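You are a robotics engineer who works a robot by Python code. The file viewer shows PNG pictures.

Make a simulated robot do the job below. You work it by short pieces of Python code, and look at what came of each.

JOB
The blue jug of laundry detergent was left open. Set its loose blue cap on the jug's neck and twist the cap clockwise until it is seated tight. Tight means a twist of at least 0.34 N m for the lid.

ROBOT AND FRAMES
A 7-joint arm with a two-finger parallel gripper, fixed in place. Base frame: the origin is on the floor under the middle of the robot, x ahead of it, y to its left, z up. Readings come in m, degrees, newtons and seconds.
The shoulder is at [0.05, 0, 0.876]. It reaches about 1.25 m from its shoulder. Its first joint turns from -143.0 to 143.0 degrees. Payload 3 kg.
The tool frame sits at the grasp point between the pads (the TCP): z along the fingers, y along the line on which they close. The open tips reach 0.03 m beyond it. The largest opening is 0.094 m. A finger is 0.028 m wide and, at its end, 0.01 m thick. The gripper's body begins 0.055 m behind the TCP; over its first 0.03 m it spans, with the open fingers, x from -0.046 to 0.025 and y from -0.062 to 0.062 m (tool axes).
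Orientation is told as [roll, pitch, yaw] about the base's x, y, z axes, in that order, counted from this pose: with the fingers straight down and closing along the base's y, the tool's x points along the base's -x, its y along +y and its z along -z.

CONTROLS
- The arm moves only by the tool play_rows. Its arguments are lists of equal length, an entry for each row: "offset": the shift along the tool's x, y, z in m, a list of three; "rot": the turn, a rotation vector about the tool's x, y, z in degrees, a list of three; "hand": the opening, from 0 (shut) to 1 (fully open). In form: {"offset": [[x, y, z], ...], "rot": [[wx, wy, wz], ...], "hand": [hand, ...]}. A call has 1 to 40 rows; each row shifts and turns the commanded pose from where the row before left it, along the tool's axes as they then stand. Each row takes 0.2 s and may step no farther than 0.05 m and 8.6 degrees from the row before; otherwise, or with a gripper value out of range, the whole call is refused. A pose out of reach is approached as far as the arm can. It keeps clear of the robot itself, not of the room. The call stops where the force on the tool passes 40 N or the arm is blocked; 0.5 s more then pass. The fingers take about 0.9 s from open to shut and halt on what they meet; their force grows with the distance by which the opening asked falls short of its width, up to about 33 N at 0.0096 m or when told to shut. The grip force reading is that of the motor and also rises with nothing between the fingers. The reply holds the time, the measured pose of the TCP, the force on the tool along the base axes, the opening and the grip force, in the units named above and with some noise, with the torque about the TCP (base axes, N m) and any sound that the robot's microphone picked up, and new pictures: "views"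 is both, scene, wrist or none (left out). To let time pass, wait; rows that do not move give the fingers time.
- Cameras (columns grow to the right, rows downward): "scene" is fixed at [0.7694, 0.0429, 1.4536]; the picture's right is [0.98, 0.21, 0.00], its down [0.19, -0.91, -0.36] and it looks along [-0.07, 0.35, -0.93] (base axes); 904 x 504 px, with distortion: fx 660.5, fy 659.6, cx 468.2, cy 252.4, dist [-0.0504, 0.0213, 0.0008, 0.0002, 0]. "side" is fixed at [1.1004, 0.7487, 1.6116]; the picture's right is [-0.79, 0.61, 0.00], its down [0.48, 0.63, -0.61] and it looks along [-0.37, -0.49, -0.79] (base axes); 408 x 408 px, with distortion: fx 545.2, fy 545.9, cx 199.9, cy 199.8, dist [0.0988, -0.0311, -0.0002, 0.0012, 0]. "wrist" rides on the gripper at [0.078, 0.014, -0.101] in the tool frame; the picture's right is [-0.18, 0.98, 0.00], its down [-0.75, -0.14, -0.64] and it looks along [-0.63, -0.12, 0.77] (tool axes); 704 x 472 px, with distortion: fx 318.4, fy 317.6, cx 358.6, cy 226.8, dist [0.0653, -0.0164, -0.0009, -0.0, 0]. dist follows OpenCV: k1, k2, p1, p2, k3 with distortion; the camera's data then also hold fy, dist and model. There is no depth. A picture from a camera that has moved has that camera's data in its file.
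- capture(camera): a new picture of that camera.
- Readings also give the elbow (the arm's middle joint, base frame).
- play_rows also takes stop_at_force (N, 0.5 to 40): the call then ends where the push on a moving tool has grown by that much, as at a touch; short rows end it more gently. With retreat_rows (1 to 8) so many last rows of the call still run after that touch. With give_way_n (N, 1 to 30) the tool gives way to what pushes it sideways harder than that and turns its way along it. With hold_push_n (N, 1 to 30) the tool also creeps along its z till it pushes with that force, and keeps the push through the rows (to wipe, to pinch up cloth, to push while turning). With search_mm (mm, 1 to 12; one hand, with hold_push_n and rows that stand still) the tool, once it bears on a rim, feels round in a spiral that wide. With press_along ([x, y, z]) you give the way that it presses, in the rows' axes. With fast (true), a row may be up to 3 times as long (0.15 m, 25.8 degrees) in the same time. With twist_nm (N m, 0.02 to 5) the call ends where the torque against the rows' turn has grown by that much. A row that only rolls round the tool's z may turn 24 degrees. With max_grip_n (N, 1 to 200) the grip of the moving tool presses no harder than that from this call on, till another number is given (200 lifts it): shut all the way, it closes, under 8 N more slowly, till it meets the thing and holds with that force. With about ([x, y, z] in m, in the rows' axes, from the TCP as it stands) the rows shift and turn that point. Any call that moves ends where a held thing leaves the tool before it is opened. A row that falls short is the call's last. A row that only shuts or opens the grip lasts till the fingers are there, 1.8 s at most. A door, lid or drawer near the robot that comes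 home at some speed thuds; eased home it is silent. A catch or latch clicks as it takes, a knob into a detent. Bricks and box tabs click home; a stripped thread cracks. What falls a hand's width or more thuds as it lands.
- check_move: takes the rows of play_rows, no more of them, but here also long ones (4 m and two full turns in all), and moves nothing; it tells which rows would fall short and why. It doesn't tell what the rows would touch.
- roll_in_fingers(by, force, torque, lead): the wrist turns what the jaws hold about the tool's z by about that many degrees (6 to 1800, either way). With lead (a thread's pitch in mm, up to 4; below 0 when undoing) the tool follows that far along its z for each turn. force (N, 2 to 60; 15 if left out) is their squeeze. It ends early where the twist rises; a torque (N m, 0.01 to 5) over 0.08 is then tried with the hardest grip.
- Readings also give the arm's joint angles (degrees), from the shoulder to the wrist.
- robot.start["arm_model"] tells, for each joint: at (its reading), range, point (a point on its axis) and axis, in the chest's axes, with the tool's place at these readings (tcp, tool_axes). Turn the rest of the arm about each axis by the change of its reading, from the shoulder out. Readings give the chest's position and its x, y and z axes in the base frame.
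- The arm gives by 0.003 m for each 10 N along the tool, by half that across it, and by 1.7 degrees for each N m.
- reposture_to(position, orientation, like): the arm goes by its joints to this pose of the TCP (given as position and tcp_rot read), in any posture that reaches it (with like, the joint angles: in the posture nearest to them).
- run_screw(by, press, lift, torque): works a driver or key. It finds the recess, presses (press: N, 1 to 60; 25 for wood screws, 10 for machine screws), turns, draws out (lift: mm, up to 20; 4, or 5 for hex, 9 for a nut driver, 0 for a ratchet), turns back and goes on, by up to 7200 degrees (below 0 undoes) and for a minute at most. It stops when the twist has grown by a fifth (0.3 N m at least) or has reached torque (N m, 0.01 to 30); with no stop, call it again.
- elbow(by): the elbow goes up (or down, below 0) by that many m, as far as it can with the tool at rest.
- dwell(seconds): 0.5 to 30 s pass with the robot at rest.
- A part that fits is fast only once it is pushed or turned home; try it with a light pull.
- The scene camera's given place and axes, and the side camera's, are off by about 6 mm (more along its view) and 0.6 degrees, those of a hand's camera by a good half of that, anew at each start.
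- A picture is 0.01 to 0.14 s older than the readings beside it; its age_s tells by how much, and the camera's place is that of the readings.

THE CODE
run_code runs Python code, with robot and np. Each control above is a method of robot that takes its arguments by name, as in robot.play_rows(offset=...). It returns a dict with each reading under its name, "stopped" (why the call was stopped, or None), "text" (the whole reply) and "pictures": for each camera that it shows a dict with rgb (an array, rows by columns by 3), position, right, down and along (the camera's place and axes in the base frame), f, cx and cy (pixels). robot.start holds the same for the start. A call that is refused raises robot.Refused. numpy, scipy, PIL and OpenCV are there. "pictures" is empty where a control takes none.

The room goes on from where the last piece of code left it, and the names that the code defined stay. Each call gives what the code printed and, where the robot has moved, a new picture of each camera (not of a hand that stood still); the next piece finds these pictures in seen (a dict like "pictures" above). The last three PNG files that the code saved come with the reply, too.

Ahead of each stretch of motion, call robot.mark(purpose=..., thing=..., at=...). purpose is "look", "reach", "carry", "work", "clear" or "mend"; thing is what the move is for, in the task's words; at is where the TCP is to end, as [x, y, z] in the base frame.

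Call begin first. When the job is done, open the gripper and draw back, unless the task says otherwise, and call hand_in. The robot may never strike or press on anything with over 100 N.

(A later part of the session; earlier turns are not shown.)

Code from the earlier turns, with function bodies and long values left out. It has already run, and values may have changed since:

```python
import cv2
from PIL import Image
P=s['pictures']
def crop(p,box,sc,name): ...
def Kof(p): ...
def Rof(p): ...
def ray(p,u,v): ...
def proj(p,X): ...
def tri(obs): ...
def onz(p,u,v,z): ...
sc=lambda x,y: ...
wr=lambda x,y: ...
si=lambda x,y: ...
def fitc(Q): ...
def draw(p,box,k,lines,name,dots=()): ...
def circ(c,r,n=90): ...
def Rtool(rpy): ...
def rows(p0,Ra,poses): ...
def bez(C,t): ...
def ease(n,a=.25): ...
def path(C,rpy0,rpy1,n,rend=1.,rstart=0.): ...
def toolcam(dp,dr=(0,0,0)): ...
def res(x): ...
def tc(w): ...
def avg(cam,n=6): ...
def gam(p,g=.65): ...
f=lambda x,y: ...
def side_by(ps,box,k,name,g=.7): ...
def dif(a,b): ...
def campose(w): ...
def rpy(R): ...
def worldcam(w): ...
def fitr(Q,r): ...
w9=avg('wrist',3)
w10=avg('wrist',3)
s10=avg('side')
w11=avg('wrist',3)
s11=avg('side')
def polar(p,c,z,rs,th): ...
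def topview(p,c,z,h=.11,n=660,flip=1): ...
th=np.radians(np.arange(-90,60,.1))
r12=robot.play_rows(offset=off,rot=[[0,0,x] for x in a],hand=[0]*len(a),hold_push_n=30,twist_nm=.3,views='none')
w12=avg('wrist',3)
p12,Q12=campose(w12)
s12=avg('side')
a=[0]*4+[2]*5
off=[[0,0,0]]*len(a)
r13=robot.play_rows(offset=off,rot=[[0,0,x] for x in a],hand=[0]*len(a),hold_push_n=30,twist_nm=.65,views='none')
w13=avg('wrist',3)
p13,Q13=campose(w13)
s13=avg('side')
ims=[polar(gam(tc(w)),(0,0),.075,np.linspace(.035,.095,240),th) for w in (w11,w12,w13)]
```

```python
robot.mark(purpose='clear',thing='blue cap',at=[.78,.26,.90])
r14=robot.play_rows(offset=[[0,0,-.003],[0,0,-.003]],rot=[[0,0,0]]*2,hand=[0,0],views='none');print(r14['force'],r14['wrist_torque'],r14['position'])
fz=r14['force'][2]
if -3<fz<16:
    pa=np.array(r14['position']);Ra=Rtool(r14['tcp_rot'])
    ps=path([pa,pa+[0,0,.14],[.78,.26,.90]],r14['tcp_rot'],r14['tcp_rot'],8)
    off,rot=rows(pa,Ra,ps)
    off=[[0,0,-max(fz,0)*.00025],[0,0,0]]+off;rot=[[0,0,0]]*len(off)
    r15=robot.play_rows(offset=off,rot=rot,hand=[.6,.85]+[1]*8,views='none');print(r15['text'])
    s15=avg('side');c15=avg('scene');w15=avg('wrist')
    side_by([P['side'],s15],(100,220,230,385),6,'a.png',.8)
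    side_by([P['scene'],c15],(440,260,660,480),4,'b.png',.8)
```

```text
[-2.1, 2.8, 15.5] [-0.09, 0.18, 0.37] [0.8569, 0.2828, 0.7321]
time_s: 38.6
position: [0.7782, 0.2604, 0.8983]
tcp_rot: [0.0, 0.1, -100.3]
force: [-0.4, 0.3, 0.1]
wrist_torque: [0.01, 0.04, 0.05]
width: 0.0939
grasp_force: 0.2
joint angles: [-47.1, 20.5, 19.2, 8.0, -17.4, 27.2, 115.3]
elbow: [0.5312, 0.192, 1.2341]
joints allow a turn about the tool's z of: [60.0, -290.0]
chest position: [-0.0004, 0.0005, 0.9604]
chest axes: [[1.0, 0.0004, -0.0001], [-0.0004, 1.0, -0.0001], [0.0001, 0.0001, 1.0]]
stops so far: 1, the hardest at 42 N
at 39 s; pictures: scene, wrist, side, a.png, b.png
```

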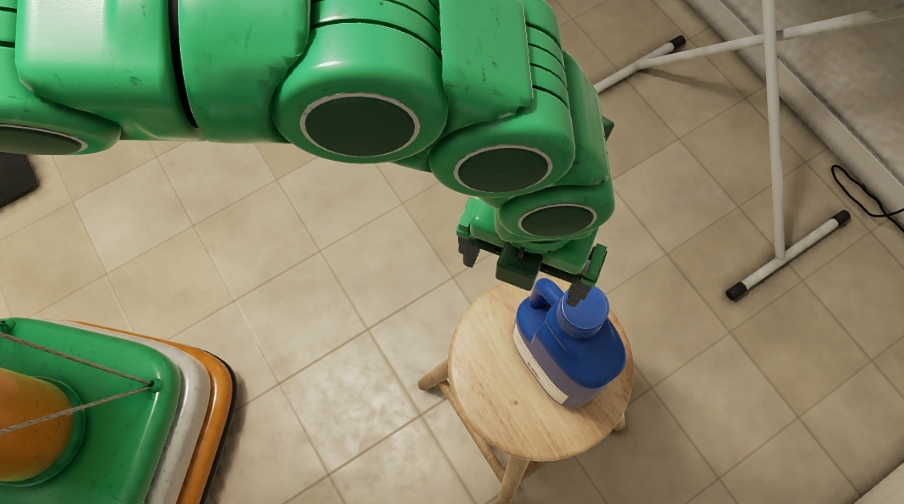

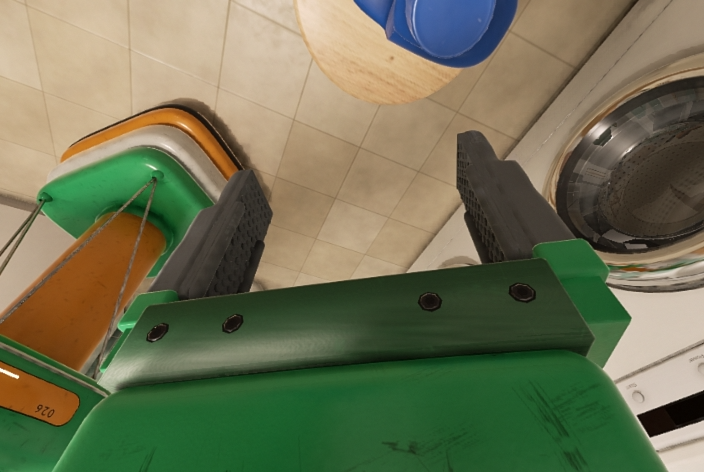

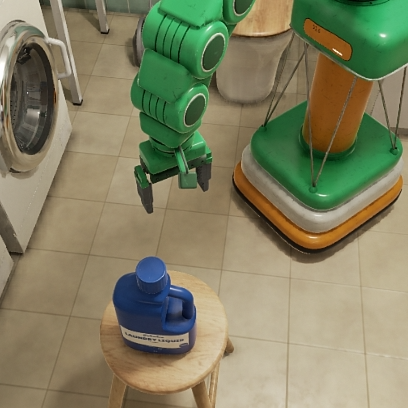

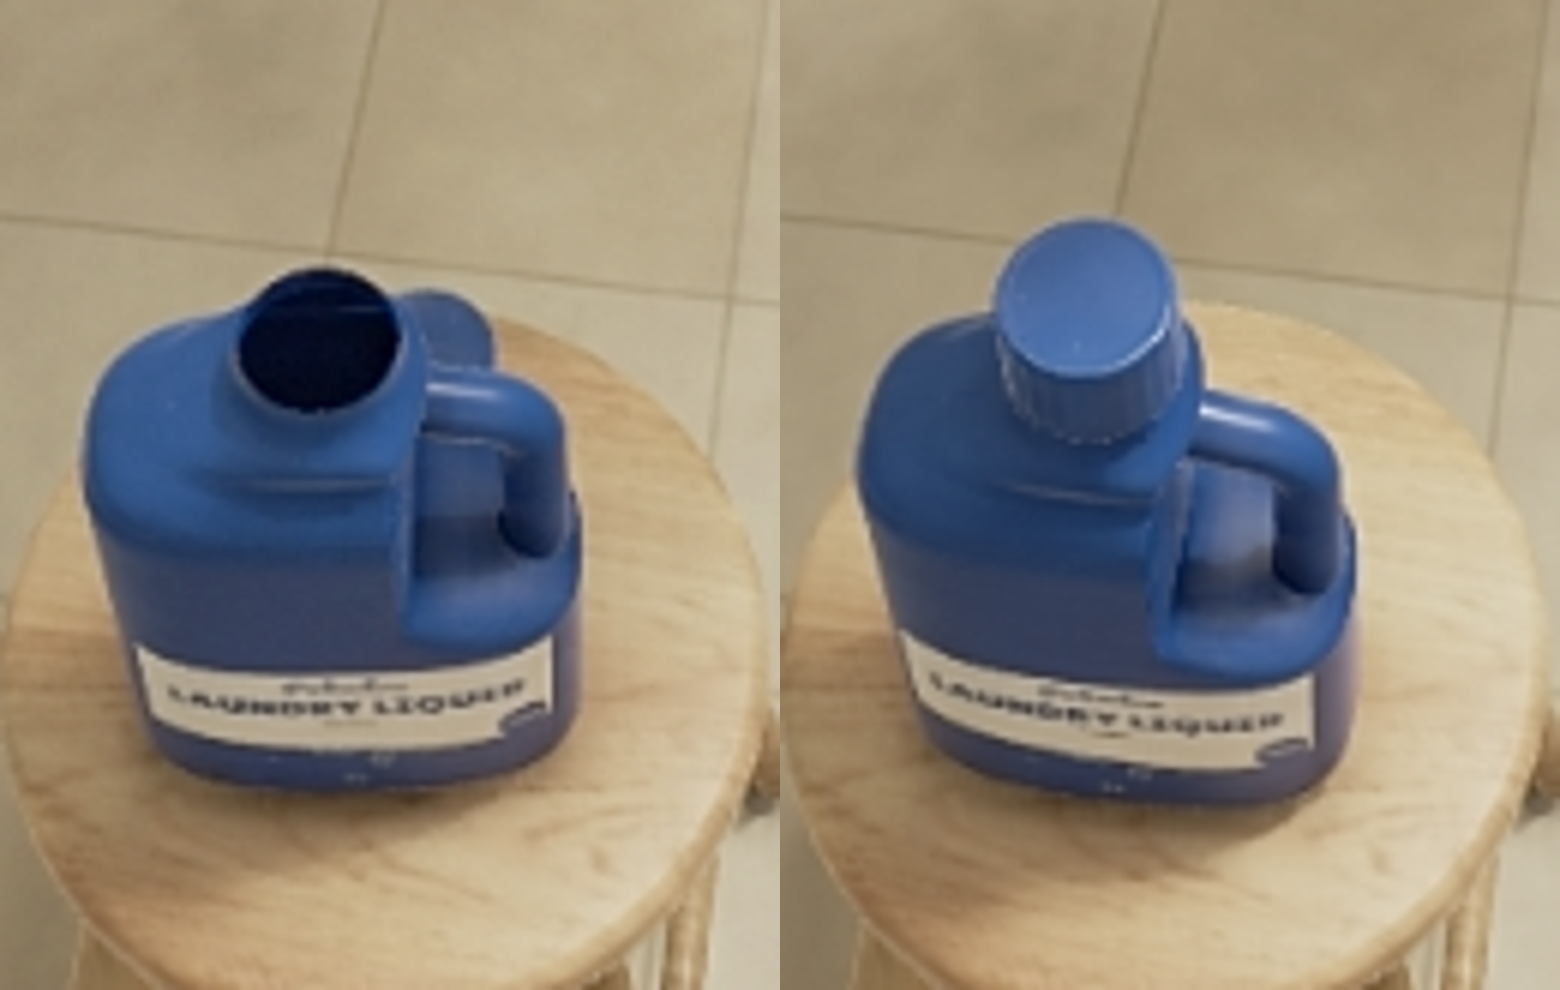

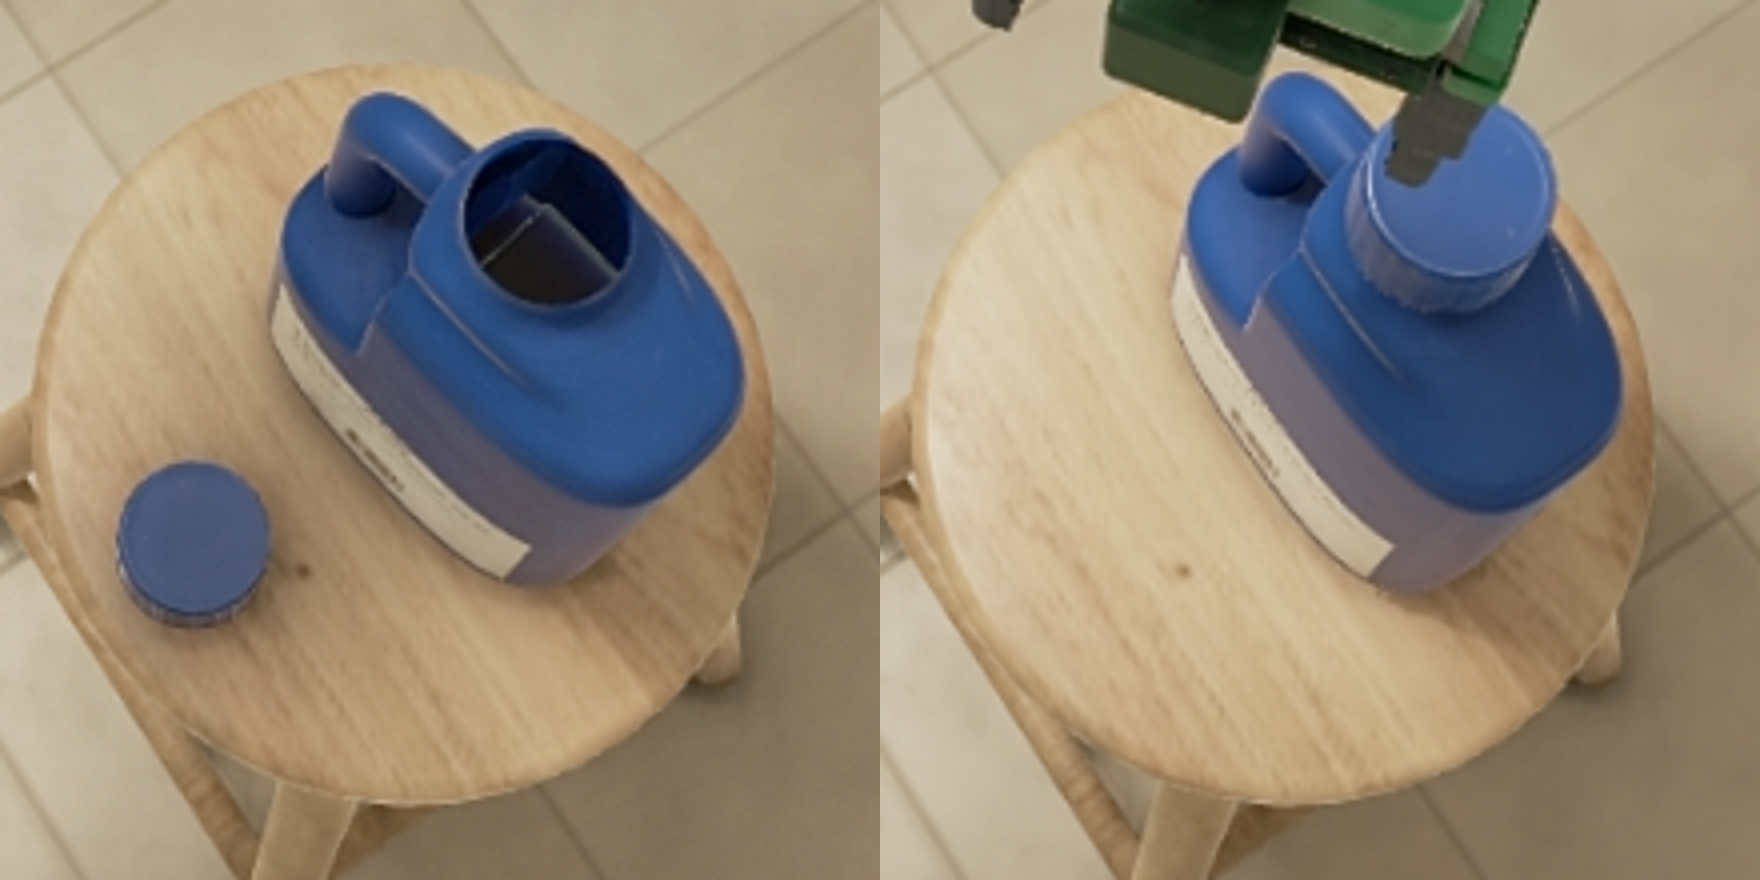

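Request:
hand_in()

```text
Handed in.
```

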